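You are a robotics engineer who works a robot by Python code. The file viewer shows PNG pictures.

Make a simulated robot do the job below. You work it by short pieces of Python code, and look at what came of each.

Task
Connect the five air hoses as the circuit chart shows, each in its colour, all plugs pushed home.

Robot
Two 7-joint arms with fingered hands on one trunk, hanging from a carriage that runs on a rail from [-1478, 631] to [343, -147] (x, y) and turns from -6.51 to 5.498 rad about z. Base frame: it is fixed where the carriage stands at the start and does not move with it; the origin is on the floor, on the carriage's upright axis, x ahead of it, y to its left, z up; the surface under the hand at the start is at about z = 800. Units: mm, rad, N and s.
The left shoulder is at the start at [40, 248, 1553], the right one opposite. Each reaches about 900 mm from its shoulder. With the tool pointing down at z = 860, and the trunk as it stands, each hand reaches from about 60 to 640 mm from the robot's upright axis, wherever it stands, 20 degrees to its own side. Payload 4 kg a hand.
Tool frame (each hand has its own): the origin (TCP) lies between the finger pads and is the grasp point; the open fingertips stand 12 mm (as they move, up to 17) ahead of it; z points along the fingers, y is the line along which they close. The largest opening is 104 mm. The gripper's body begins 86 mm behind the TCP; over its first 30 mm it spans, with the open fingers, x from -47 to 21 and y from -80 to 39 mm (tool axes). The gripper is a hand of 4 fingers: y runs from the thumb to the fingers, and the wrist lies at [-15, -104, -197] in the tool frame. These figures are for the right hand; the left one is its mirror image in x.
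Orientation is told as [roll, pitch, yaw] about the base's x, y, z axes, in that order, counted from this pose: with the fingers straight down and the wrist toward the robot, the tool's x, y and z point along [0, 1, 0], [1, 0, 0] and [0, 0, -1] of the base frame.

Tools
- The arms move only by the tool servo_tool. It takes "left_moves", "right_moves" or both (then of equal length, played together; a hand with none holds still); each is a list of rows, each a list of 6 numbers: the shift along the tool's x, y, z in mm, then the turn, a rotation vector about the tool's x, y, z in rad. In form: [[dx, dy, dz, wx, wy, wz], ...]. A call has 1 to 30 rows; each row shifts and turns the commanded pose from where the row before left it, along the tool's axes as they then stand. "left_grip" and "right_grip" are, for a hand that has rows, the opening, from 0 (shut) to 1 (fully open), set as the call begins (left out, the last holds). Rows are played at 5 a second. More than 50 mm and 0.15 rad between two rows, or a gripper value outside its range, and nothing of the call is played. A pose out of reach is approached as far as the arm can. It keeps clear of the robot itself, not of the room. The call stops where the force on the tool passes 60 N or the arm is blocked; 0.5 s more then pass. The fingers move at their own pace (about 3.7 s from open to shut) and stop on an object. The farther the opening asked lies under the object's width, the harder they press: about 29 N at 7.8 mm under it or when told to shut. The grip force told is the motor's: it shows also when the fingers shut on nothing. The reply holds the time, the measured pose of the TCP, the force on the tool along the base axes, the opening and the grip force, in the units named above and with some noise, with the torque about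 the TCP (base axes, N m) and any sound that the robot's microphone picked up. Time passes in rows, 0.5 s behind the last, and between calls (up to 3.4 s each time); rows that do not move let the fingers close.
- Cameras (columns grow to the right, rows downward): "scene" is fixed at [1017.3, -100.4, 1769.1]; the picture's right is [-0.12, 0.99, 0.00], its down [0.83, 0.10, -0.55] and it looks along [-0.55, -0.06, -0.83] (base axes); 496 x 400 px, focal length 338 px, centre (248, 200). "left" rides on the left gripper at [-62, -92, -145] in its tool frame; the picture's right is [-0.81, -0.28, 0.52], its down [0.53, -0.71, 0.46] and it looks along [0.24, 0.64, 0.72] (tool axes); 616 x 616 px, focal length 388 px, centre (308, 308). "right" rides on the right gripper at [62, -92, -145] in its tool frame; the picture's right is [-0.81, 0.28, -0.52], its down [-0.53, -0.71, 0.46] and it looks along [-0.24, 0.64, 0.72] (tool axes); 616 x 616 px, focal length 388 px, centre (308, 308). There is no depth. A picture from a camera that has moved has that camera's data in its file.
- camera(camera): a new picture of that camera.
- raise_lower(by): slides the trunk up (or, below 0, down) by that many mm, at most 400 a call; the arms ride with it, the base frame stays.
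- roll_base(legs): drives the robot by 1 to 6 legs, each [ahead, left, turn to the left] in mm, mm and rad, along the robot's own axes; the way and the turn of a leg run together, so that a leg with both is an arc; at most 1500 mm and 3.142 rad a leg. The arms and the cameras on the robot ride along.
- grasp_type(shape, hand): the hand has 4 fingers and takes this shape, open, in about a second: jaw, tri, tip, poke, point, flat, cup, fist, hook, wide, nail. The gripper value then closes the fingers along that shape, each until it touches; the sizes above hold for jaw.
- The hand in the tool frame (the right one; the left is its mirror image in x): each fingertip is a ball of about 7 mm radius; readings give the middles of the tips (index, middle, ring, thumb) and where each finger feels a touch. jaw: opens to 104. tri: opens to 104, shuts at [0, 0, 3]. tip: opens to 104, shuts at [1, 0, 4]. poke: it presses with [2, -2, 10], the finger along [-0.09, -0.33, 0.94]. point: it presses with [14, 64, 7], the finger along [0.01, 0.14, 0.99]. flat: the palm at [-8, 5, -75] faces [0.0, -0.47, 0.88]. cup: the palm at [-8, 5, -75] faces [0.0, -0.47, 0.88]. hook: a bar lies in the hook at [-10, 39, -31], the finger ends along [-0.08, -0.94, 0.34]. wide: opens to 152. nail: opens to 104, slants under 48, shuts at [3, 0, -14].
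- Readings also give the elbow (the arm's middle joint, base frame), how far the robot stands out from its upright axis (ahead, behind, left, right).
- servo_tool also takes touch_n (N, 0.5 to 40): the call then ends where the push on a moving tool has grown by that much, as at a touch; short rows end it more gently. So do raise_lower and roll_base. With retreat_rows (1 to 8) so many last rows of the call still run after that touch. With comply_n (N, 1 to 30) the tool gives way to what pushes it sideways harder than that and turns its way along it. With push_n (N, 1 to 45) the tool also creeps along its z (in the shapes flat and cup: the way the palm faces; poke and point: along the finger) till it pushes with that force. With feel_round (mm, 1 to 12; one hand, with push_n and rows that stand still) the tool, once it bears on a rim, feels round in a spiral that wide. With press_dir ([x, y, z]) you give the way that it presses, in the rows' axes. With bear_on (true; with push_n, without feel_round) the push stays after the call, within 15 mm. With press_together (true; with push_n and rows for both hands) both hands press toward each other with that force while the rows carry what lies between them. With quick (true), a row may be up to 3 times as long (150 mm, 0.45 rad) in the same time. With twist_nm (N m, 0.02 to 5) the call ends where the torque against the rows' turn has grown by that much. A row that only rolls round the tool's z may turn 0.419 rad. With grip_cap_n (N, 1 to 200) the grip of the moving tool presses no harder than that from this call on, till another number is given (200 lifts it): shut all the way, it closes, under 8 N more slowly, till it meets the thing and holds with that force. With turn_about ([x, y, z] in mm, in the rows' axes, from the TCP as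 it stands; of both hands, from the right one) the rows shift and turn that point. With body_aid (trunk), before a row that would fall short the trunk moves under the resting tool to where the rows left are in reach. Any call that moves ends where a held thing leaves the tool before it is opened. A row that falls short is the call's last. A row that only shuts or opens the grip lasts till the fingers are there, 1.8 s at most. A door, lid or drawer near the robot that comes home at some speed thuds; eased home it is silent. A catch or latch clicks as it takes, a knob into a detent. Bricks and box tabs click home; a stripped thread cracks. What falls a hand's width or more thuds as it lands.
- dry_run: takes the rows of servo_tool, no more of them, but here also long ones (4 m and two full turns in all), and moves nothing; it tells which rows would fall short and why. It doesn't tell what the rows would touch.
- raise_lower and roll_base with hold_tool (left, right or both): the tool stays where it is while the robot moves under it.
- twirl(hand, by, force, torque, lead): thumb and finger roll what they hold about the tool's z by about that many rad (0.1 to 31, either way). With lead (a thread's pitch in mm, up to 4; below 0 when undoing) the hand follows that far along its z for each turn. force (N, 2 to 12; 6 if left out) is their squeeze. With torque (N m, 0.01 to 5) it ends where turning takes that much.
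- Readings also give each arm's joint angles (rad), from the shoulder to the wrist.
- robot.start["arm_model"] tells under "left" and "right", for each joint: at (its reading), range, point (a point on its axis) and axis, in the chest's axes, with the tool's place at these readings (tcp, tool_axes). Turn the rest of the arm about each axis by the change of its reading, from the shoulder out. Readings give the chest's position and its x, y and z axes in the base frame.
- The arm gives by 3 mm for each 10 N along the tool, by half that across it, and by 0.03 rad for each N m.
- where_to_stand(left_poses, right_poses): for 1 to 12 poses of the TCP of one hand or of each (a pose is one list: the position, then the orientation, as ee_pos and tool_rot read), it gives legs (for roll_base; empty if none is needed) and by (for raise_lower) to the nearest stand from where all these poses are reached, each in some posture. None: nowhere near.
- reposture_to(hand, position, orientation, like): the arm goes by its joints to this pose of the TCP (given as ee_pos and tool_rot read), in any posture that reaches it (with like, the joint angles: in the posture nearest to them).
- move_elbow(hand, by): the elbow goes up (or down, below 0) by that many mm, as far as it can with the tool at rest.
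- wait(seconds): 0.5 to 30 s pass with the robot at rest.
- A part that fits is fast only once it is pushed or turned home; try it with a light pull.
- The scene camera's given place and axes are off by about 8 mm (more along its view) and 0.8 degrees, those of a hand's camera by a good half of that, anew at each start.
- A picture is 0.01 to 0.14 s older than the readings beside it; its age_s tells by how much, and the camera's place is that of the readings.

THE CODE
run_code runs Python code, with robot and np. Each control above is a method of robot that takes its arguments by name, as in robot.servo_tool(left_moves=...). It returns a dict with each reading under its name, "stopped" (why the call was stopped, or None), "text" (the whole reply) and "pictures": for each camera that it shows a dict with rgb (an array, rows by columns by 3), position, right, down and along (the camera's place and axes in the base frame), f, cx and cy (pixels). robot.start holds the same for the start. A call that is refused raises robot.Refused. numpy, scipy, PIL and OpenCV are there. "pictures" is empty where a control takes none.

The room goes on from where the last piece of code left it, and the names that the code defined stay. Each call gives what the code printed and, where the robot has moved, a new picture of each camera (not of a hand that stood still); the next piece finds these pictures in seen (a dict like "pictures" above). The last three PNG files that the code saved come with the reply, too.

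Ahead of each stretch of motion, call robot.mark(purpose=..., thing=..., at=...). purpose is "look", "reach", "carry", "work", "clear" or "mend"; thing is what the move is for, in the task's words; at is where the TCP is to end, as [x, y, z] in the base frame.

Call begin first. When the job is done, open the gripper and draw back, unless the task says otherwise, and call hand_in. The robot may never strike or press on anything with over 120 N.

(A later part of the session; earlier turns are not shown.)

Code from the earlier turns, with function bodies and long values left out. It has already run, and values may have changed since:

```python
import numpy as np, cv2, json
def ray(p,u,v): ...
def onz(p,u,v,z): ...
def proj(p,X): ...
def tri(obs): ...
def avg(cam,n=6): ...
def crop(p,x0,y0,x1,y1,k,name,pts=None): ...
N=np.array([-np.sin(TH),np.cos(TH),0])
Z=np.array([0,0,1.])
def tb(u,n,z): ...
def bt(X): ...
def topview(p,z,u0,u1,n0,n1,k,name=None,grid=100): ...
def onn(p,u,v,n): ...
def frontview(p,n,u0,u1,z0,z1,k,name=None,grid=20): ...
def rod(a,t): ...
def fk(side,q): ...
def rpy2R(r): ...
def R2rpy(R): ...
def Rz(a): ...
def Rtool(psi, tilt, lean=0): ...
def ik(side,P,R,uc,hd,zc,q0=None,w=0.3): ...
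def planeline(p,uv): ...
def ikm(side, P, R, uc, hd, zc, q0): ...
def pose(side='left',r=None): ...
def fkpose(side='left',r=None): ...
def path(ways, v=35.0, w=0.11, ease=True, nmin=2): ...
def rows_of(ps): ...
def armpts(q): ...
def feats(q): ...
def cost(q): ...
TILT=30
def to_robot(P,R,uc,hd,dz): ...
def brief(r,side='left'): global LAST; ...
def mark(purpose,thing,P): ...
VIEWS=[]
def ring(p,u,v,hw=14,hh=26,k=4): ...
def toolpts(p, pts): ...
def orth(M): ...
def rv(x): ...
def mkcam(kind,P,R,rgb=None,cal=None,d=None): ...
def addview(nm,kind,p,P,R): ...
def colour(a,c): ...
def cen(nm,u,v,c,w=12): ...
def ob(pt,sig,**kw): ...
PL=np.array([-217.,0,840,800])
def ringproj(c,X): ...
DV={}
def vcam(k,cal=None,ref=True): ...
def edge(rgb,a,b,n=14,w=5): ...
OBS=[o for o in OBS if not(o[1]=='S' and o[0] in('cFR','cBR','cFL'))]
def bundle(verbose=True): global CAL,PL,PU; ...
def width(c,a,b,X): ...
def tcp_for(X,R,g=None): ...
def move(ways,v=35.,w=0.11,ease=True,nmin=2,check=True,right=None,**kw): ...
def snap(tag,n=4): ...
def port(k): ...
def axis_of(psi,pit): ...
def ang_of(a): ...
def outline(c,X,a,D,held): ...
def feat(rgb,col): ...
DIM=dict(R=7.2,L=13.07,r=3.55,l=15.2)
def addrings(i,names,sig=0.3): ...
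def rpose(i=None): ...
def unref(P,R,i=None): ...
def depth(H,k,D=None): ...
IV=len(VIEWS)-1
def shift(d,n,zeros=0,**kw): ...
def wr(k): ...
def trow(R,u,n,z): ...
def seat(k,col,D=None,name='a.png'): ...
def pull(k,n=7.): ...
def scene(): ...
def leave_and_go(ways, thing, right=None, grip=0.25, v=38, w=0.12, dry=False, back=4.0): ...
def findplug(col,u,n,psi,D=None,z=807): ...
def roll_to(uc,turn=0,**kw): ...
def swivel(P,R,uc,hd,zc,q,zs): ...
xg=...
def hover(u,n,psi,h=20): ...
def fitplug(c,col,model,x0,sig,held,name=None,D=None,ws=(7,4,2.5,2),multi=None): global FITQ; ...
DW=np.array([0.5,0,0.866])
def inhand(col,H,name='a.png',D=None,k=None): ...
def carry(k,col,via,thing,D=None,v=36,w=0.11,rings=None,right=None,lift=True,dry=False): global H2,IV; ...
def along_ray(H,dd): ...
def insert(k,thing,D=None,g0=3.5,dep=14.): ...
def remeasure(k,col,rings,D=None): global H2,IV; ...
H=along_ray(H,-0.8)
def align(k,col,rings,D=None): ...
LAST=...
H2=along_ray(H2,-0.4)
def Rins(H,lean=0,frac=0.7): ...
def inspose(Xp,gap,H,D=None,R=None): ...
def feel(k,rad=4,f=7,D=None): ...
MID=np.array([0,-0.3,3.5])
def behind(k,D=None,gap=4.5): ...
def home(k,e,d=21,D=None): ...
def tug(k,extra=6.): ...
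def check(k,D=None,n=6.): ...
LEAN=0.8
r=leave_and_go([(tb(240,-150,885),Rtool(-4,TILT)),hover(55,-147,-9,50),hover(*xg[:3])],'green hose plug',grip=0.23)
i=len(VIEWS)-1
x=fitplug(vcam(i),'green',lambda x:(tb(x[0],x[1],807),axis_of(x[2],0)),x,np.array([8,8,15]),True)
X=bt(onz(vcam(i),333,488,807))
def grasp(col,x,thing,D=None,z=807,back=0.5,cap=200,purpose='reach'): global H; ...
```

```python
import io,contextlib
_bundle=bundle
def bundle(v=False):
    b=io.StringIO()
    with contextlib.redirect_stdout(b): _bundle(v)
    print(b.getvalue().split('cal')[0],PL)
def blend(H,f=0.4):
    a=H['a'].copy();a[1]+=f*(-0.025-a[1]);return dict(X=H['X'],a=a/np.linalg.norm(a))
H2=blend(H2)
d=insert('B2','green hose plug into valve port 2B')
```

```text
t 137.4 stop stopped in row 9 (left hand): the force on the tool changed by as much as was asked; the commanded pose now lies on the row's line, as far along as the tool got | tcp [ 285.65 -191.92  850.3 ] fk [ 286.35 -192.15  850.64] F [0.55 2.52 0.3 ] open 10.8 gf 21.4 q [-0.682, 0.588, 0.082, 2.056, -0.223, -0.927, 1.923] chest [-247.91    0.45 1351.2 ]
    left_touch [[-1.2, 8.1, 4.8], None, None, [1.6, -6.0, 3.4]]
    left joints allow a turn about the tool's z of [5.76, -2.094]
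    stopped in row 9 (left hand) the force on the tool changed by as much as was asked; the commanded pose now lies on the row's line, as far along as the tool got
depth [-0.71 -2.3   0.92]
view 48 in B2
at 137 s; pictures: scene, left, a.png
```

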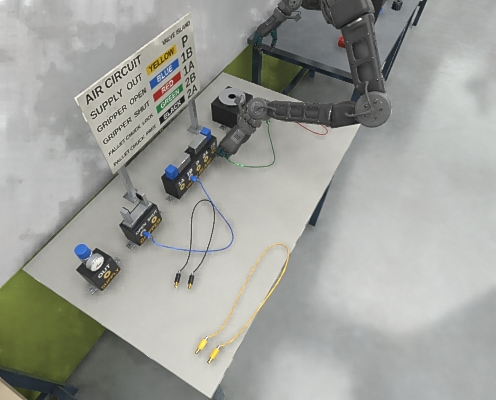

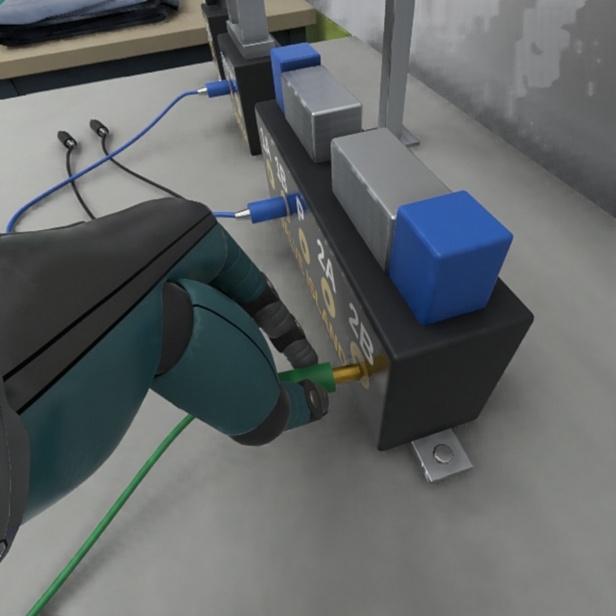

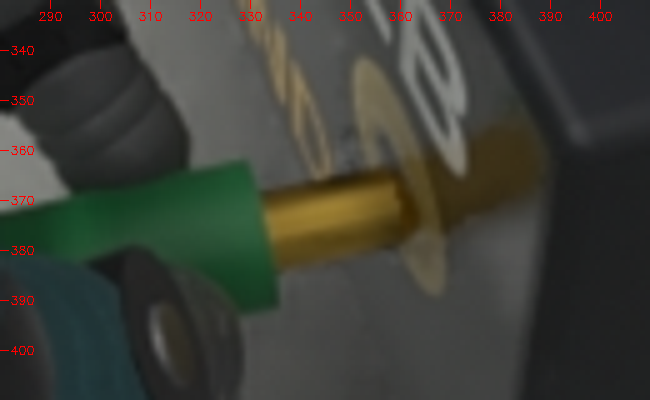

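```python
def slide_in(k,du,dz,D=None):
    P,R=pose();n=max(2,int(np.ceil(np.hypot(du,dz)/0.9)))
    r=robot.servo_tool(left_moves=[trow(R,du/n,0,dz/n)]*n+[[0]*6]*8,push_n=4.5,press_dir=[float(v) for v in R.T@(-N)]);brief(r);d=depth(H2,k,D);print('depth',d)
    c=snap('slid '+k);crop(c,280,330,410,410,5,'a.png');return d
d=slide_in('B2',3.8,0)
```

```text
t 140.5 stop None | tcp [ 287.21 -196.58  850.8 ] fk [ 288.95 -196.71  850.96] F [-1.61  3.77  0.9 ] open 9.9 gf 28.2 q [-0.665, 0.592, 0.08, 2.046, -0.213, -0.927, 1.913] chest [-248.39    0.57 1351.2 ]
    left_mean force [0.01, 2.84, 0.51]
    left_touch [[-1.0, 6.7, 4.5], None, None, [-1.6, -6.5, 3.7]]
    right_mean force [0.11, -0.1, 0.05]
    left joints allow a turn about the tool's z of [5.76, -2.094]
depth [ 0.83 -6.97  1.44]
view 49 slid B2
at 141 s; pictures: scene, left, a.png
```

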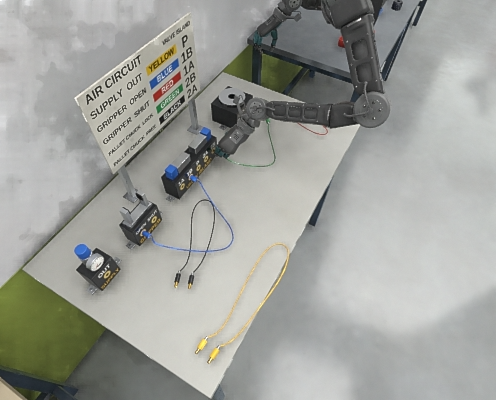

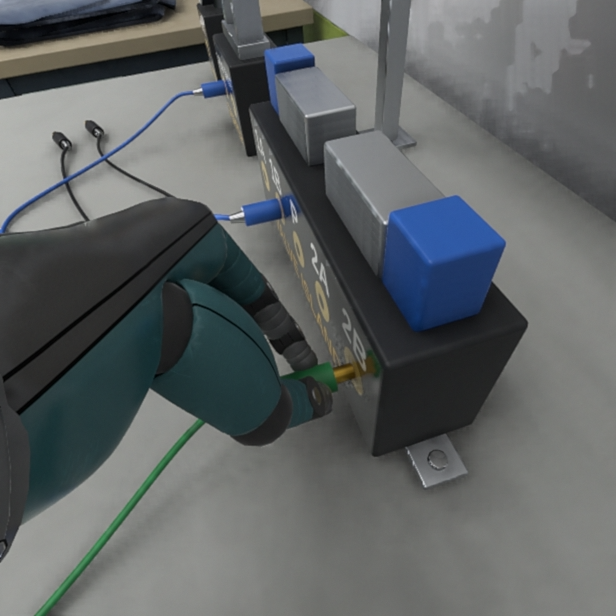

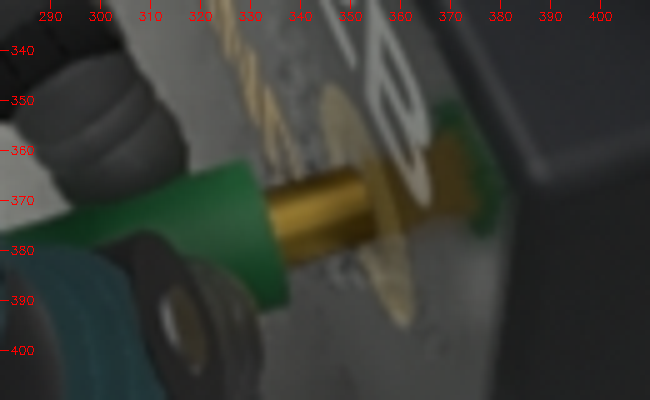

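```python
r=shift(tb(-1.2,-8,0),4,touch_n=5);d=depth(H2,'B2');print(d)
assert d[1]<-9.5
mark('work','green hose plug home in valve port 2B',port('B2')+tb(0,34,3))
e=behind('B2')
```

```text
t 141.7 stop None | tcp [ 286.67 -200.4   850.2 ] fk [ 286.84 -200.28  850.39] F [-0.15  6.46  2.3 ] open 9.5 gf 29.1 q [-0.644, 0.586, 0.068, 2.042, -0.216, -0.944, 1.906] chest [-249.4     1.66 1350.7 ]
    left_touch [[-0.6, 6.5, 4.2], None, None, [-0.6, -6.3, 3.2]]
    left joints allow a turn about the tool's z of [5.76, -2.094]
[  0.29 -10.76   0.67]
t 145.6 stop None | tcp [ 288.56 -176.32  846.7 ] fk [ 288.32 -177.18  848.18] F [-0.54 -0.01 -0.8 ] open 19.5 gf 0.0 q [-0.74, 0.548, 0.127, 2.053, -0.26, -0.84, 1.948] chest [-249.17    1.11 1351.3 ]
    left joints allow a turn about the tool's z of [5.585, -2.269]
view 50 behind B2
pinch - port [ 1.19 41.49 -0.36]
at 146 s; pictures: scene, left, a.png
```

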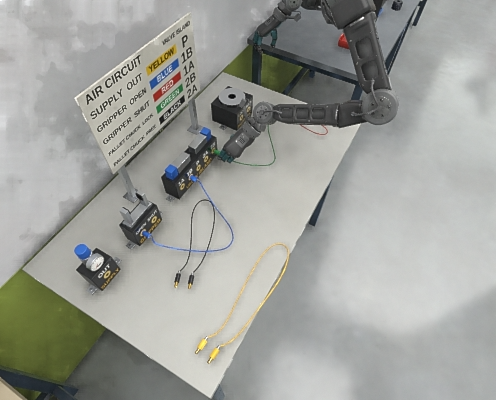

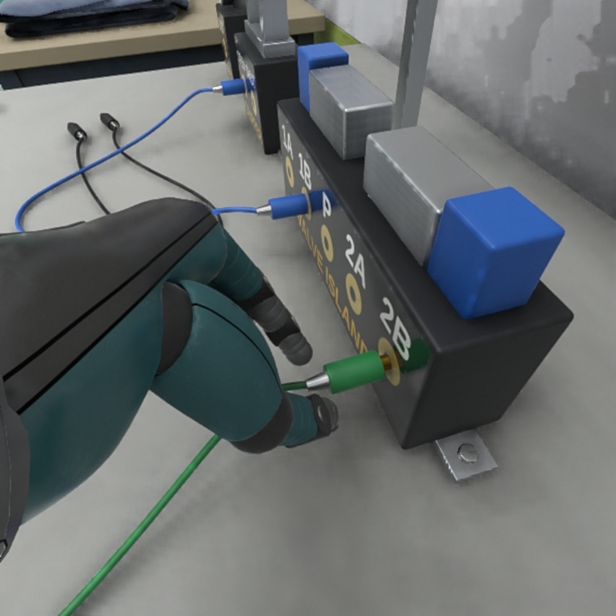

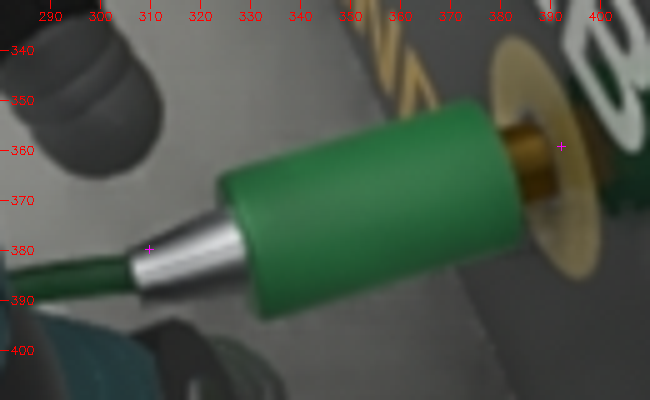

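```python
def home(k,e,d=19,D=None):
    D=D or DIM;P,R=pose();dn=max(0,e[1]-13-2*D['L'])
    rows=[trow(R,-e[0]/2*0.9,-dn/2,(0.3-e[2])/2*0.7)]*2+[[0.]*6]*4+[trow(R,-2.6/7,-(d+e[1]-dn-12-2*D['L'])/7,1/7)]*7+[[0.]*6]*2
    r=robot.servo_tool(left_moves=rows,left_grip=0.0,grip_cap_n=200,touch_n=30);brief(r);wr(k)
    c=snap('home '+k);crop(c,280,330,410,410,4,'b.png');return r
r=home('B2',e)
if 'snap' in str(r.get('heard')): check('B2')
```

```text
t 148.8 stop stopped in row 14 (left hand): the force on the tool changed by as much as was asked; the commanded pose now lies on the row's line, as far along as the tool got | tcp [ 286.78 -182.84  854.  ] fk [ 286.53 -183.35  853.4 ] F [ 0.03 12.41  4.3 ] open 0.0 gf 29.3 q [-0.71, 0.553, 0.112, 2.066, -0.248, -0.901, 1.934] chest [-250.08    1.48 1351.7 ]
    left joints allow a turn about the tool's z of [5.585, -2.094]
    stopped in row 14 (left hand) the force on the tool changed by as much as was asked; the commanded pose now lies on the row's line, as far along as the tool got
F [ 0.03 12.41  4.3 ] M at hole (Nmm) [135.  47. 134.] tips [-0.5, 6.0, 4.4] [3.1, 0.8, 0.3]
view 51 home B2
at 149 s; pictures: scene, left, b.png
```

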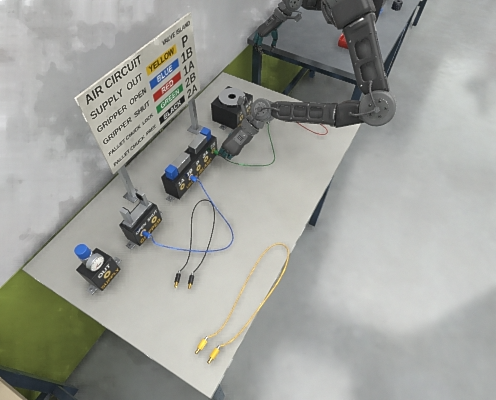

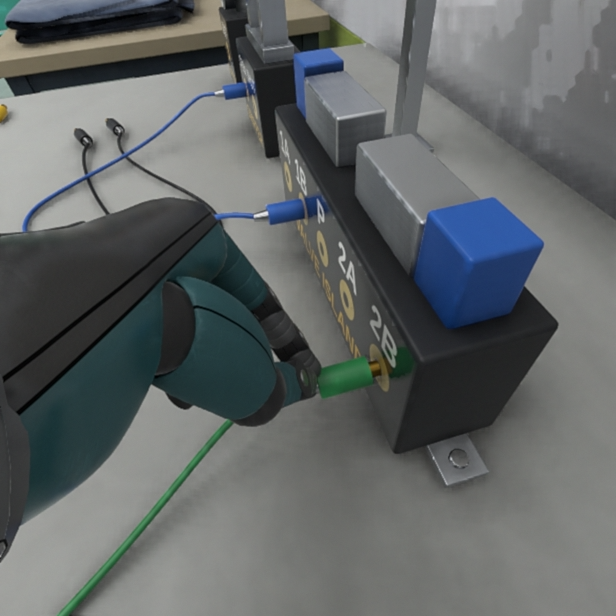

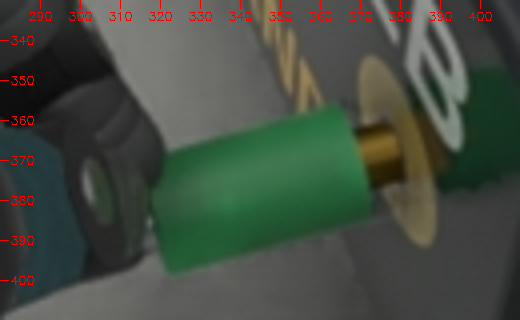

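```python
ZB=-1.5
mark('mend','green hose plug home in valve port 2B',port('B2')+tb(0,34,2))
P,R=pose()
rows=[trow(R,0.5,5,0),trow(R,0.5,5,0),trow(R,0.5,3,0),trow(R,0,2,-1),trow(R,0,0,-1.5)]
r=robot.servo_tool(left_moves=rows,left_grip=0.2);brief(r)
def pinch_err(k,name='a.png'):
    c=snap('behind '+k);i=len(VIEWS)-1
    # refer the camera to the face by the port's own ring: only the pose error is solved
    P,R=pose();m=P+DV.get(IV,np.zeros(6))[:3]+R@MID;e=bt(m-port(k));print('pinch - port',e)
    crop(c,280,330,410,410,4,name,proj(c,[port(k),m]));return e
e=pinch_err('B2')
```

```text
t 150.0 stop None | tcp [ 289.9  -172.59  849.  ] fk [ 289.38 -172.95  849.43] F [-0.55  0.53  1.  ] open 18.4 gf 0.1 q [-0.747, 0.548, 0.136, 2.061, -0.251, -0.855, 1.941] chest [-249.82    1.37 1351.2 ]
    left joints allow a turn about the tool's z of [5.585, -2.269]
view 52 behind B2
pinch - port [ 2.55 45.25  1.92]
at 150 s; pictures: scene, left, a.png
```

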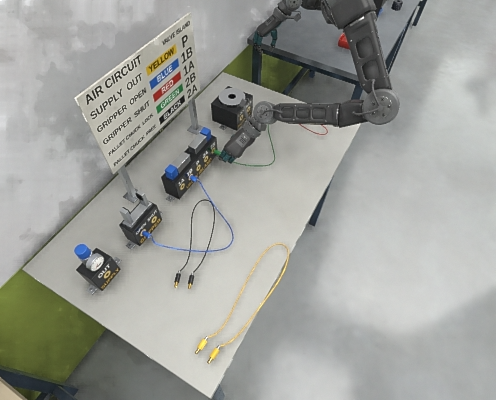

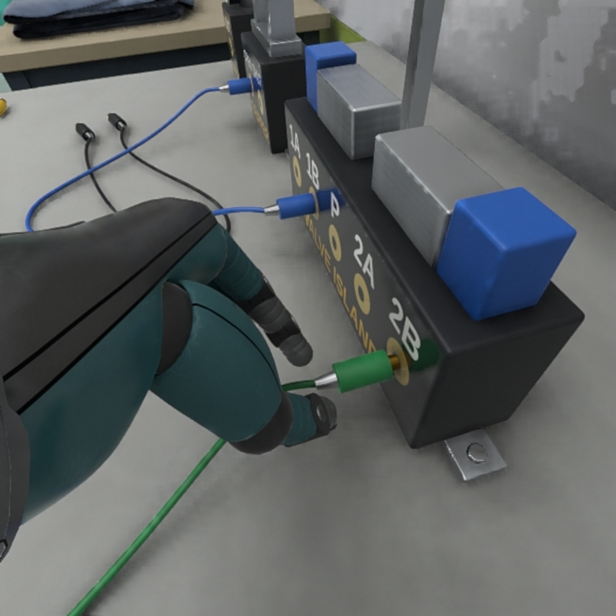

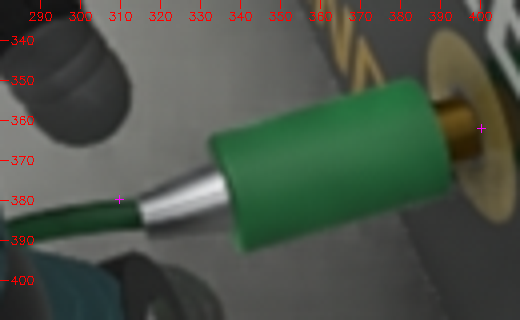

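```python
def home(k,e,d=19,D=None):
    D=D or DIM;P,R=pose();dn=max(0,e[1]-12.5-2*D['L'])
    if max(abs(e[0]),abs(e[2]-ZB),dn/2)>2:
        shift(tb(-e[0],-dn,ZB-e[2]),2);P,R=pose();e=bt(P+DV.get(IV,np.zeros(6))[:3]+R@MID-port(k));print('pinch - port',e);dn=max(0,e[1]-13-2*D['L'])
    rows=[trow(R,-e[0]*0.8,-dn,(ZB-e[2])*0.8)]+[[0.]*6]*5+[trow(R,-2.4/7,-(d+e[1]-dn-12-2*D['L'])/7,0)]*7+[[0.]*6]*2
    r=robot.servo_tool(left_moves=rows,left_grip=0.0,grip_cap_n=200,touch_n=34);brief(r);wr(k)
    c=snap('home '+k);crop(c,280,330,410,410,4,'b.png');return r
r=home('B2',e,d=18)
if 'snap' in str(r.get('heard')): check('B2')
```

```text
t 150.9 stop None | tcp [ 286.65 -180.51  845.1 ] fk [ 285.73 -179.82  845.14] F [ 0.18  0.08 -0.1 ] open 18.5 gf 0.1 q [-0.719, 0.538, 0.113, 2.047, -0.265, -0.864, 1.937] chest [-249.73    1.41 1351.2 ]
    left joints allow a turn about the tool's z of [5.585, -2.269]
pinch - port [-0.7  37.34 -1.98]
t 154.8 stop None | tcp [ 287.49 -182.22  841.9 ] fk [ 286.95 -182.62  840.93] F [ 6.46 20.27 -1.1 ] open 0.0 gf 29.0 q [-0.682, 0.538, 0.087, 2.03, -0.271, -0.895, 1.937] chest [-248.34    3.75 1351.3 ]
    left_mean force [14.48, 17.33, -0.85]
    right_mean force [-0.18, -0.4, -0.04]
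    left joints allow a turn about the tool's z of [5.585, -2.269]
F [ 6.51 21.62 -0.85] M at hole (Nmm) [ -82.   23. -151.] tips [-1.9, 1.9, 2.2] [6.6, 2.5, -1.3]
view 53 home B2
at 155 s; pictures: scene, right, left, b.png
```

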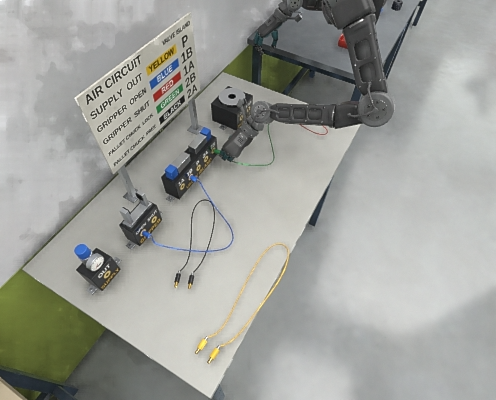

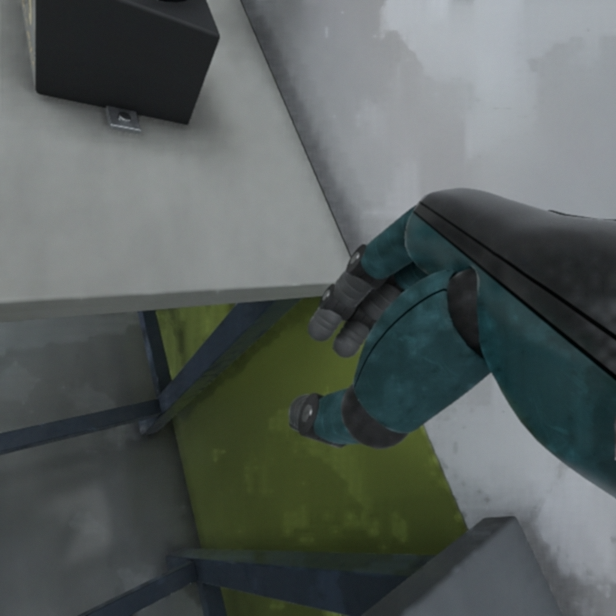

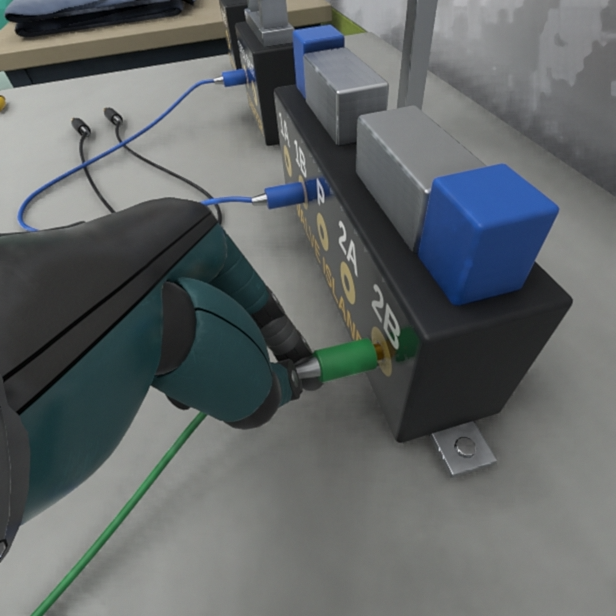

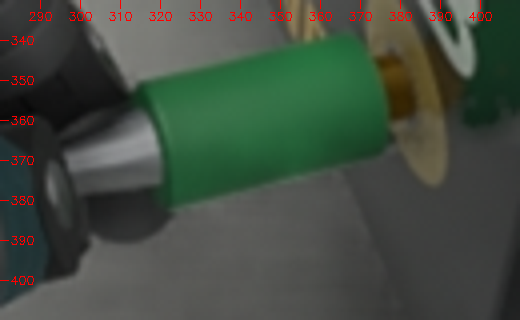

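```python
def more(k):
    P,R=pose();F=bt(LAST.get('left_mean force',LAST['left_contact_force']));M=bt(LAST['left_wrist_torque']);rr=bt(port(k)-N*5-P)/1000;M=1000*(M-np.cross(rr,F))
    dv=np.array([np.clip(-M[2]/95,-2.5,2.5),-np.clip((28-F[1])*0.8,0,12),np.clip(M[0]/120,-1,1)]);print('step',dv)
    r=shift(tb(*dv),3,2);wr(k)
    c=snap('home '+k);crop(c,280,330,410,410,4,'b.png');return r
r=more('B2')
if 'snap' in str(r.get('heard')): mark('work','green hose plug in valve port 2B',port('B2')+tb(0,19,3));check('B2')
```

```text
step [ 1.59 -5.1  -0.69]
t 155.9 stop None | tcp [ 287.04 -184.47  838.8 ] fk [ 287.52 -184.29  837.01] F [ 4.65 26.02 -1.9 ] open 0.0 gf 29.1 q [-0.667, 0.538, 0.08, 2.018, -0.267, -0.901, 1.932] chest [-248.68    4.04 1350.4 ]
    left_mean force [14.44, 22.41, -0.86]
    left_touch [[-4.4, 0.6, -3.1], None, None, None]
    right_mean force [0.36, -0.08, -0.03]
    left joints allow a turn about the tool's z of [5.585, -2.269]
F [ 4.48 26.28 -0.86] M at hole (Nmm) [  29.   21. -134.] tips [-1.0, 0.2, 1.6] [5.9, 3.4, -3.5]
view 54 home B2
at 156 s; pictures: scene, b.png
```

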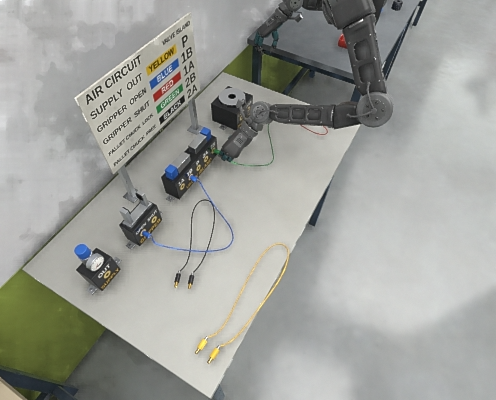

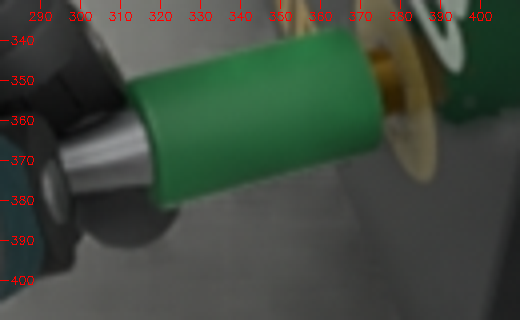

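```python
r=shift(tb(2.8,-3.5,0.8),3,2);wr('B2')
c=snap('home B2');crop(c,280,330,410,410,4,'b.png')
if 'snap' in str(r.get('heard')): mark('work','green hose plug in valve port 2B',port('B2')+tb(0,19,3));check('B2')
```

```text
t 157.2 stop None | tcp [ 288.35 -188.05  838.3 ] fk [ 289.68 -188.39  836.77] F [ 3.86 25.57 -3.7 ] open 0.0 gf 29.3 q [-0.651, 0.539, 0.077, 2.009, -0.26, -0.906, 1.927] chest [-248.86    3.96 1350.4 ]
    left_mean force [14.45, 22.51, -4.72]
    left_touch [[-5.3, 1.1, -4.0], None, None, [1.0, 1.2, -6.9]]
    right_mean force [-0.07, 0.08, 0.26]
    left joints allow a turn about the tool's z of [5.585, -2.269]
    heard snap
F [ 4.45 26.38 -4.72] M at hole (Nmm) [-79.  10. -93.] tips [-3.7, -0.7, 1.7] [6.9, 5.2, -2.9]
view 55 home B2
t 159.5 stop None | tcp [ 289.65 -196.95  852.6 ] fk [ 288.91 -196.92  852.49] F [-0.41 -0.07  1.2 ] open 22.4 gf 0.0 q [-0.668, 0.555, 0.094, 2.046, -0.241, -0.908, 1.923] chest [-249.44    0.99 1351.1 ]
    left joints allow a turn about the tool's z of [5.585, -2.094]
pinch - port [ 2.3  20.9   5.52]
Traceback (most recent call last):
  File "code74", line 4, in <module>
    if 'snap' in str(r.get('heard')): mark('work','green hose plug in valve port 2B',port('B2')+tb(0,19,3));check('B2')
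                                                                                                            ~~~~~^^^^^^
  File "code62", line 11, in check
    assert abs(e[0])<5 and abs(e[2])<5 and 9<e[1]<23
           ^^^^^^^^^^^^^^^^^^^^^^^^^^^^^^^^^^^^^^^^^
AssertionError
at 160 s; pictures: scene, right, left, b.png
```

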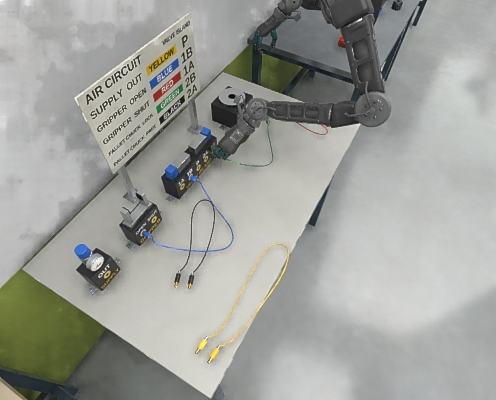

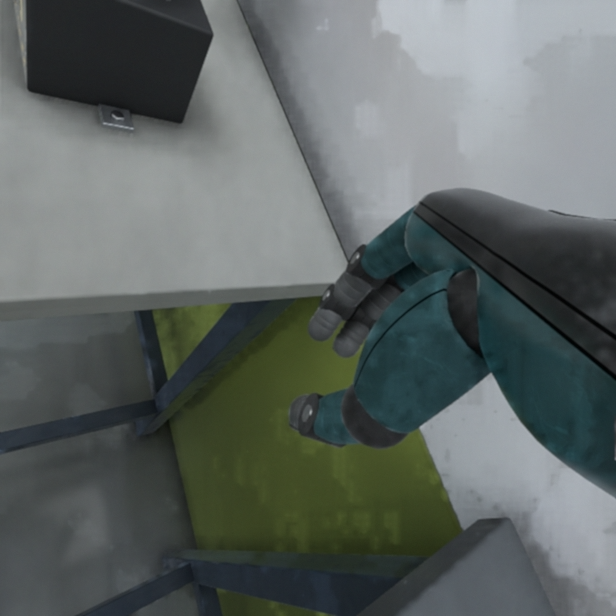

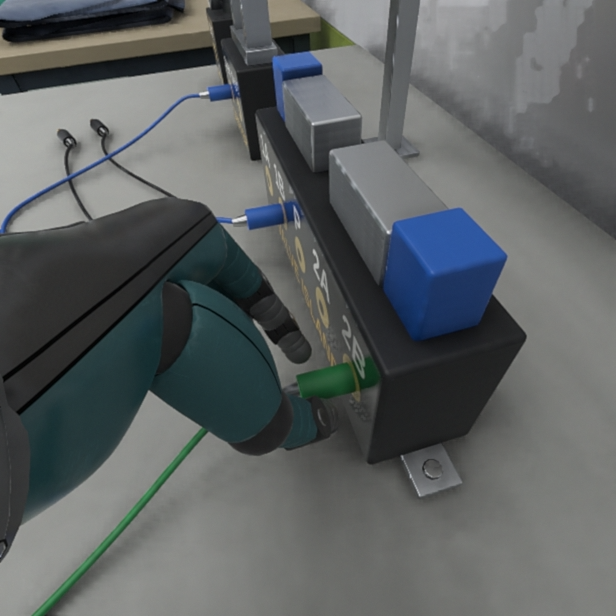

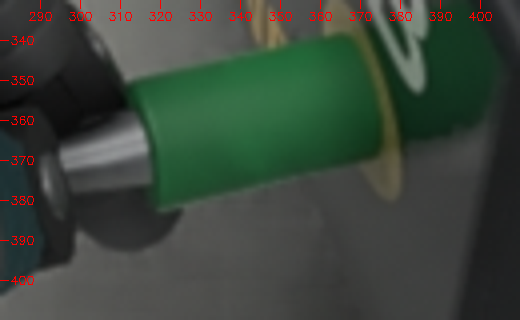

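```python
CMD=None
def servo(rows,**kw):
    global CMD
    P,R=pose()
    if CMD is None: CMD=P.copy()
    r=robot.servo_tool(left_moves=rows,**kw);brief(r)
    F=np.array(r['left_contact_force'])
    if r['left_grasp_force']<1 and np.linalg.norm(F)<2: CMD=pose()[0]
    elif r['stopped']: CMD=pose()[0]-0.7*F
    else: CMD=CMD+R@np.sum(np.array(rows)[:,:3],0)
    return r
def shift(d,n,zeros=0,**kw):
    P,R=pose();row=[float(x) for x in R.T@np.asarray(d)/n]+[0,0,0]
    return servo([row]*n+[[0]*6]*zeros,**kw)
def perr(k):
    P,R=pose();e=bt(P+DV.get(IV,np.zeros(6))[:3]+R@MID-port(k));print('pinch - port',e);return e
def pull(k,n=6.):
    P,R=pose();e=perr(k)
    assert abs(e[0])<5 and abs(e[2])<7 and 9<e[1]<24
    fix=trow(R,-e[0]*0.8,-max(0,e[1]-17),(-0.3-e[2])*0.9)
    r=servo([fix]+[[0]*6]*6+[trow(R,0,n/3,0)]*3+[[0]*6]*2,left_grip=0.0);wr(k)
    c=snap('pull '+k);crop(c,280,330,410,410,4,'a.png')
def check(k,D=None):
    D=D or DIM;P,R=pose()
    Pt=unref(port(k)+N*(D['L']+3.5)-Z*0.3-R@MID,R,IV)[0];Pb=Pt+N*((P-Pt)@N+1.5)
    pre=[[float(v) for v in R.T@(Pb-CMD)/3]+[0,0,0]]*3+[[0.]*6]*3
    r=servo(pre+rows_of(path([(Pb,R),(Pt,R)],v=8)),left_grip=0.22)
    pull(k)
def home(k,e,d=25,D=None):
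    global CMD
    D=D or DIM;P,R=pose();CMD=P.copy();dn=max(0,e[1]-12.5-2*D['L'])
    if max(abs(e[0]),abs(e[2]-ZB),dn/2)>2.5:
        shift(tb(-e[0],-dn,ZB-e[2]),2);P,R=pose();e=perr(k);dn=max(0,e[1]-13-2*D['L'])
    rows=[trow(R,-e[0]*0.8,-dn,(ZB-e[2])*0.9)]+[[0.]*6]*5+[trow(R,-1.5/7,-(d+e[1]-dn-12-2*D['L'])/7,0)]*7+[[0.]*6]*2
    r=servo(rows,left_grip=0.0,grip_cap_n=200,touch_n=39);wr(k)
    c=snap('home '+k);crop(c,280,330,410,410,4,'b.png');return r
def behind(k,D=None,gap=4.5):
    D=D or DIM;P,R=pose();Rb=Rtool(0,TILT)
    F=bt(LAST.get('left_mean force',LAST['left_contact_force']))
    Pt=unref(port(k)+N*(gap+2*D['L']+6.0)+Z*ZB-Rb@MID,Rb,IV)[0]
    rows=[[0.]*6]*4+rows_of(path([(P-N*0.7*F[1],R),(Pt,Rb)],v=8,w=0.06))
    r=servo(rows,left_grip=0.2)
    return pinch_err(k)
ZB=-1.0
pull('B2')
cs=scene();topview(cs,805,-170,350,-260,150,2,'c.png',50)
```

```text
pinch - port [ 2.3  20.9   5.52]
t 162.0 stop None | tcp [ 285.94 -202.01  848.2 ] fk [ 286.46 -201.59  847.38] F [-1.23 -7.81 -0.3 ] open 7.8 gf 28.9 q [-0.66, 0.543, 0.084, 2.033, -0.257, -0.894, 1.925] chest [-249.01   -0.78 1350.4 ]
    left_mean force [-3.69, -7.11, -0.4]
    left_touch [[-0.6, 8.8, 3.7], None, None, [-0.7, -6.5, 2.7]]
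    right_mean force [-0.16, 0.07, 0.08]
    left joints allow a turn about the tool's z of [5.585, -2.269]
F [-0.6  -7.99 -0.4 ] M at hole (Nmm) [ 9. 34.  4.] tips [-0.7, 12.3, 4.4] [-1.0, -10.6, 2.8]
view 56 pull B2
at 162 s; pictures: scene, left, a.png, c.png
```

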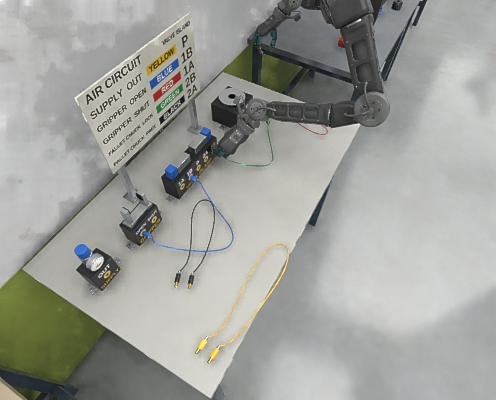

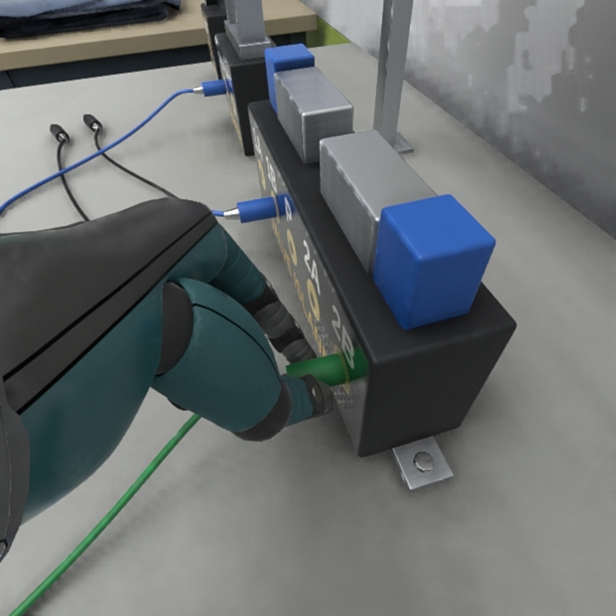

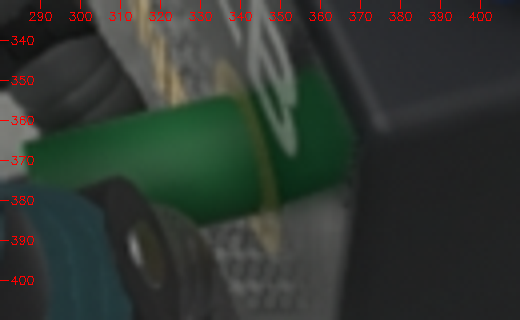

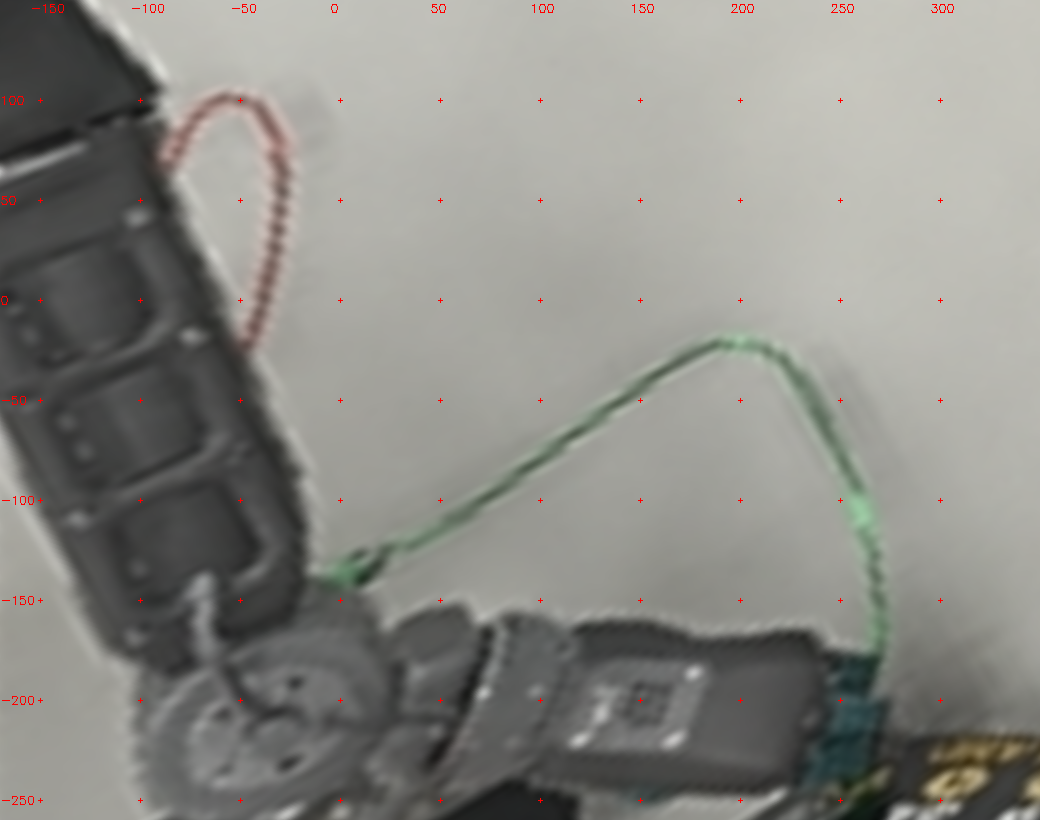

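```python
pr_,_=avg('right',2);cr=mkcam('right',*pose('right'),pr_['rgb'])
X,res=tri([(cs,248,40.5),(cr,505,519)]);print('neighbour corner',bt(X),res)
print('tray',bt(onz(cs,357,45,X[2])),'stand',bt(onz(cs,370,16,X[2])),'small',bt(onz(cs,338,18,X[2])))
for hd,zc,uc in [(-1.63,1351,-250),(-1.63,1351,-420),(-1.2,1351,-250)]:
    print(hd,zc,uc)
    for k,(u,n,z,psi) in dict(g2=(0,-140,812,-58),g2up=(0,-140,850,-58),LOCK=(82,-195,847,0),red=(-73,-95,812,-5)).items():
        q,e,el,m=ikm('left',tb(u,n,z),Rtool(psi,30),uc,hd,zc,[-.7,.3,.3,2,0.5,-.6,0.5]);print('  ',k,q,round(e),el.round(),round(m,2))
```

```text
neighbour corner [-416.17 -472.36  847.98] [array([-0.21, -0.71]), array([-4.93, -0.06])]
tray [-651.48    8.17  847.98] stand [-956.43  -24.22  847.98] small [-846.72 -164.82  847.98]
-1.63 1351 -250
   g2 [-0.98  0.45 -0.14  2.14  0.08 -0.29  0.83] 0 [  50.  307. 1162.] 0.17
   g2up [-1.06  0.38 -0.06  2.27  0.26 -0.37  0.61] 0 [  25.  320. 1177.] 0.09
   LOCK [-0.68  0.45 -0.43  2.19 -0.77 -1.21  2.24] 0 [  63.  246. 1102.] 0.32
   red [-0.7   0.49 -0.93  2.03 -1.14 -1.41  2.61] 0 [  60.  258. 1111.] 0.39
-1.63 1351 -420
   g2 [-0.74  0.12  0.45  1.94  1.15 -0.81 -0.38] 0 [-190.  248. 1096.] 0.41
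   g2up [-0.76  0.08  0.51  2.06  1.1  -0.9  -0.32] 0 [-202.  250. 1099.] 0.39
   LOCK [-0.69  0.38  0.1   2.09 -0.34 -0.87  1.83] 0 [-113.  246. 1100.] 0.43
   red [-0.93  0.7  -0.41  2.15 -0.89 -1.05  2.58] 0 [ -48.  291. 1175.] 0.22
-1.2 1351 -250
   g2 [-0.46  0.63 -0.54  2.03  0.35 -0.51  0.6 ] 0 [  14.  339. 1095.] 0.48
   g2up [-0.45  0.71 -0.56  2.16  0.29 -0.57  0.74] 0 [  36.  347. 1109.] 0.35
   LOCK [-0.38  0.29 -0.62  2.03 -0.69 -1.08  1.83] 0 [ -58.  266. 1049.] 0.49
   red [-0.62  0.45 -0.93  2.02 -1.1  -1.1   2.25] 0 [ -71.  343. 1094.] 0.5
at 162 s; pictures: none, as the robot has not moved
```

```python
r=leave_and_go([(tb(230,-145,880),Rtool(-25,TILT)),hover(172,-136,-57,62)],'second green hose plug',grip=0.23,dry=True)
def leave_dry(ways): return leave_and_go(ways,'',dry=True)
q=np.array(LAST['left_joint angles'])
for P_,R_ in path([pose(),(tb(230,-145,880),Rtool(-25,TILT)),hover(172,-136,-57,62)])[::2]:
    q,e,el,m=ikm('left',P_,R_,-250,-1.633,1351,q);print(bt(P_).round(),q,round(m,2))
```

```text
17 rows every row is in reach

[ 286. -202.  848.] [-0.63  0.37  0.17  2.03 -0.24 -0.85  1.72] 0.48
[ 272. -185.  859.] [-0.7   0.24  0.28  2.1  -0.11 -0.76  1.43] 0.41
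[ 246. -156.  876.] [-0.79  0.09  0.42  2.19  0.28 -0.67  0.86] 0.33
[ 224. -142.  880.] [-0.81  0.03  0.5   2.2   0.65 -0.69  0.39] 0.31
[ 203. -135.  879.] [-0.81  0.02  0.55  2.18  0.9  -0.79  0.05] 0.33
[ 183. -133.  876.] [-0.79  0.03  0.56  2.15  1.04 -0.91 -0.19] 0.36
[ 174. -135.  873.] [-0.77  0.06  0.56  2.13  1.09 -0.97 -0.27] 0.38
at 162 s; pictures: scene
```

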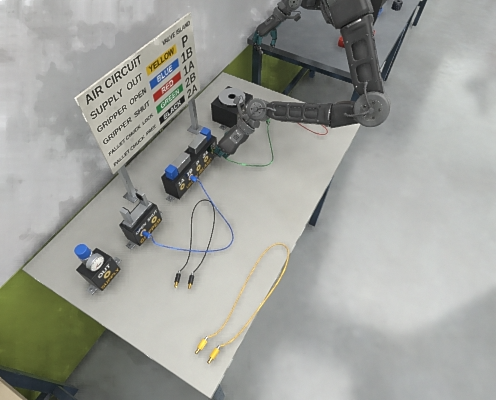

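```python
r=leave_and_go([(tb(235,-145,880),Rtool(-25,TILT)),hover(182,-136,-57,62)],'second green hose plug',grip=0.23);print(bt(r['left_elbow']))
mark('reach','second green hose plug',tb(2,-139,813))
r=roll_to(-430)
c=snap('over g2')
```

```text
17 rows every row is in reach

t 165.7 stop None | tcp [ 185.91 -134.59  872.5 ] fk [ 184.51 -133.17  874.  ] F [-0.51  0.43  0.4 ] open 24.7 gf 0.1 q [-1.161, 0.867, 0.319, 2.114, 1.035, -0.229, 0.424] chest [-249.97    1.2  1352.4 ]
    left joints allow a turn about the tool's z of [0.0, -1.92]
[ 180.03  296.67 1245.4 ]
t 167.7 stop None | tcp [   7.43 -132.97  871.7 ] fk [   6.35 -135.55  873.23] F [1.05 0.34 0.5 ] open 24.7 gf 0.0 q [-1.164, 0.881, 0.318, 2.112, 1.044, -0.22, 0.426] chest [-428.39   -0.63 1351.  ]
right [-465.99 -312.79  908.8 ] [-788.15   11.19 1087.1 ] [-393.8, 166.7, -1.626]
view 57 over g2
at 168 s; pictures: scene, right, left
```

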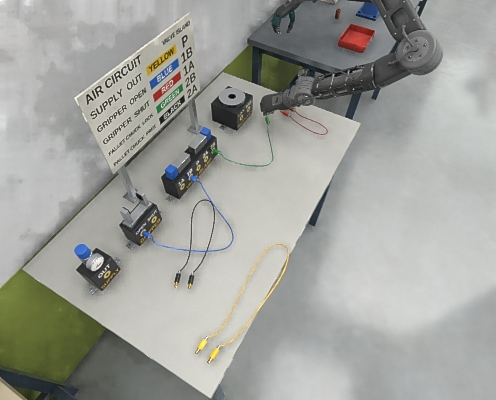

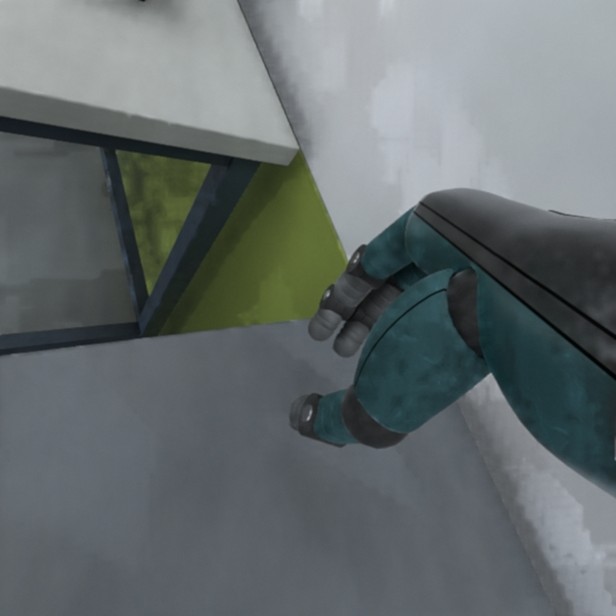

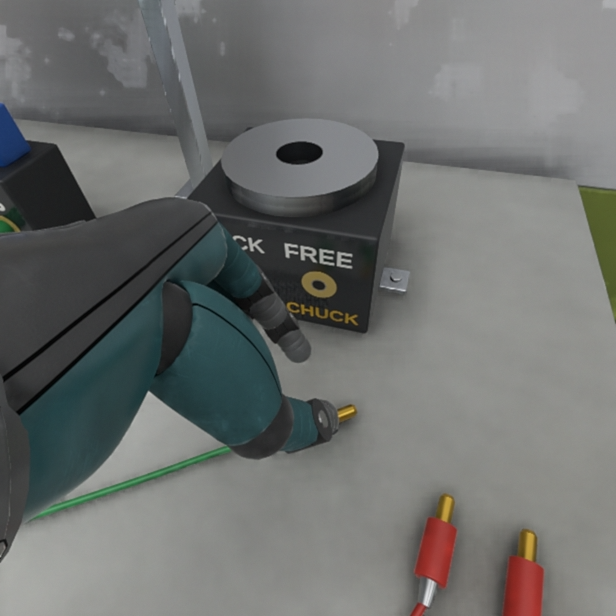

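```python
i=len(VIEWS)-1;uv=ringproj(c,port('FREE'));o=ring(c,*uv,hw=24,hh=20);print(o,o[0]-uv);OBS.append(('FREE',i,o[0],0.3));bundle();c=vcam(i)
X=bt(onz(c,437,553,807));xr1=fitplug(c,'red',lambda x:(tb(x[0],x[1],807),axis_of(x[2],0)),[X[0],X[1],-5],np.array([8,8,15]),False,multi=2)
tip=onz(c,355.5,409,807);a_=ang_of(tip-onz(c,338,415.5,807));X=bt(tip-28.3*axis_of(a_[0],0));print(X,a_)
r=robot.move_elbow(hand='left',by=-150);brief(r);print(bt(r['left_elbow']))
r=move([hover(X[0],X[1],a_[0],17)],v=20)
x=findplug('green',X[0],X[1],a_[0])
```

```text
(array([319.11, 284.44]), array([12.44, 18.06]), np.float64(0.9996085693406737)) [-1.77  1.42]
chi2 120.1 178  [-219.68    0.42  843.85  799.56]
fit [-68.56 -93.25  -8.51] med err 0.16 good 45 / 45
[   7.15 -139.83  807.  ] (np.float64(-53.195954180455026), np.float64(0.0))
t 169.7 stop None | tcp [   7.23 -132.51  871.6 ] fk [   6.28 -134.71  872.53] F [-0.16  0.37  0.4 ] open 24.7 gf 0.0 q [-0.756, 0.086, 0.565, 2.11, 1.098, -0.967, -0.26] chest [-428.64   -0.3  1351.1 ]
[-208.29  252.15 1098.5 ]
t 171.0 stop None | tcp [   7.58 -140.95  828.5 ] fk [   8.05 -140.36  828.93] F [-0.39  0.16 -0.4 ] open 24.7 gf 0.1 q [-0.792, 0.222, 0.424, 1.986, 1.117, -0.721, -0.188] chest [-428.68    0.55 1351.9 ]
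    left joints allow a turn about the tool's z of [3.142, -0.873]
view 58 over green
fit [   5.98 -140.5   -51.88] med err 0.03 good 30 / 32
at 171 s; pictures: scene, left, a.png
```

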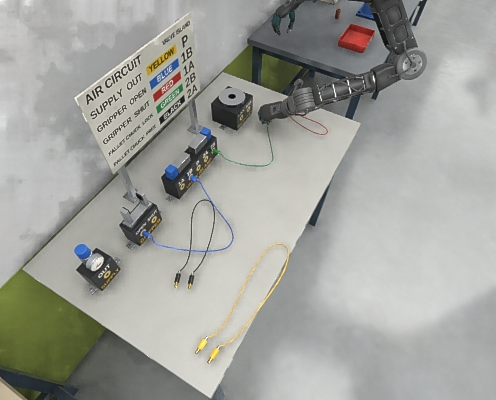

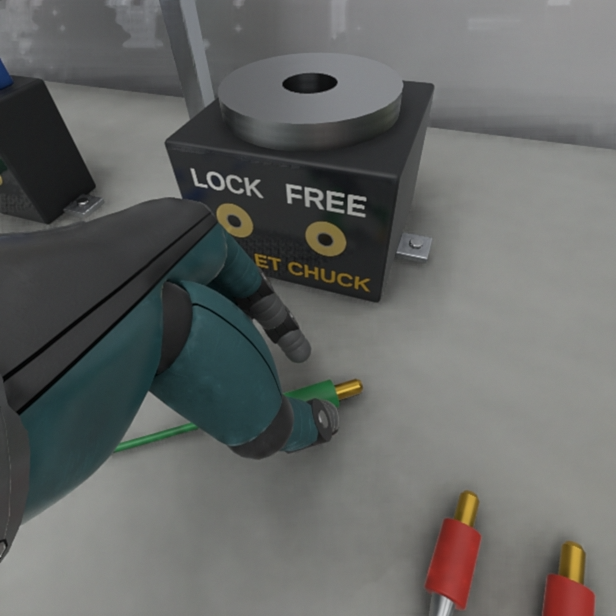

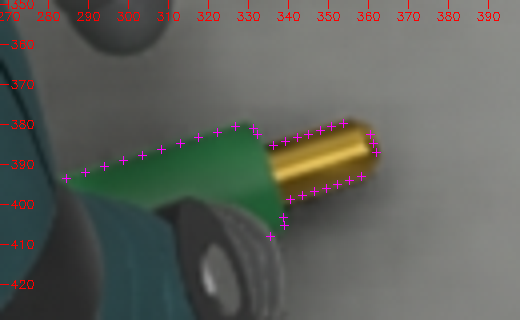

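```python
grasp('green',x,'second green hose plug')
assert FITQ>0.7 and LAST['left_grasp_force']>8
carry('LOCK','green',[(tb(45,-143,850),Rtool(-22,TILT))],'second green hose plug to chuck LOCK',rings=['LOCK','FREE'],w=0.09)
```

```text
t 172.9 stop stopped in row 6 (left hand): the force on the tool changed by as much as was asked; the commanded pose now lies on the row's line, as far along as the tool got | tcp [   8.56 -140.21  812.4 ] fk [   8.52 -139.85  812.63] F [0.83 0.35 0.9 ] open 25.1 gf 0.1 q [-0.778, 0.208, 0.408, 1.936, 1.138, -0.677, -0.236] chest [-428.77    0.51 1351.8 ]
    left_touch [None, None, None, [5.4, -22.3, 11.7]]
    left joints allow a turn about the tool's z of [3.142, -0.698]
    stopped in row 6 (left hand) the force on the tool changed by as much as was asked; the commanded pose now lies on the row's line, as far along as the tool got
bench at [array([  -6.02, -123.19,  799.71])]
t 175.5 stop None | tcp [   8.84 -140.09  812.  ] fk [   8.31 -140.09  812.44] F [-0.62  0.17  2.8 ] open 10.1 gf 28.8 q [-0.778, 0.208, 0.407, 1.934, 1.143, -0.675, -0.239] chest [-428.64    0.46 1351.9 ]
    left_mean force [-0.13, -0.1, 2.71]
    left_touch [[0.0, 7.5, 3.6], None, None, [-1.1, -7.1, 3.3]]
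    right_mean force [0.04, -0.13, 0.08]
    left joints allow a turn about the tool's z of [3.142, -0.698]
[[-0.8, 11.0, 2.9], [8.3, -1.8, -58.9], [25.4, -3.9, -65.6], [-0.9, -11.7, 2.7]]
view 59 gripped green
fit [   7.93 -141.12  -55.46] med err 0.19 good 31 / 32
{'X': array([1.35, 0.3 , 5.  ]), 'a': array([-0.86, -0.05,  0.5 ])} depth 5.002738558024122
17 rows every row is in reach

t 179.4 stop None | tcp [  82.79 -177.77  849.3 ] fk [  82.79 -178.08  850.27] F [ 0.67 -0.04  0.8 ] open 10.6 gf 13.2 q [-0.623, -0.047, 0.344, 2.1, -0.197, -0.756, 1.262] chest [-428.77    0.51 1352.1 ]
    left_touch [[-1.0, 7.3, 4.3], None, None, [-1.0, -6.1, 3.4]]
    left joints allow a turn about the tool's z of [5.585, -0.349]
[[-1.2, 10.7, 3.9], [8.3, -1.8, -58.9], [24.9, -3.5, -65.7], [-1.3, -12.0, 3.0]]
view 60 pre LOCK
LOCK [387.32 362.7 ] [-2.    0.74] [ 7.55 24.85]
FREE [446.86 481.6 ] [-2.38  0.65] [10.44 34.78]
chi2 122.5 182  [-219.65    0.13  843.87  799.57]
[-0.37 -0.69  0.28 -0.11  0.   -0.11]
fit [ 0.47  0.72  2.09 -1.62  0.07] med err 0.2 good 30 / 32
plug psi,pitch [-0.8  1.4] tip [  82.68 -208.53  844.55]
port [  82.41 -219.69  843.87] tip-port [ 0.27 11.16  0.68]
{'X': array([1.3 , 0.34, 5.85]), 'a': array([-0.88, -0.03,  0.47])}
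at 179 s; pictures: scene, left, a.png
```

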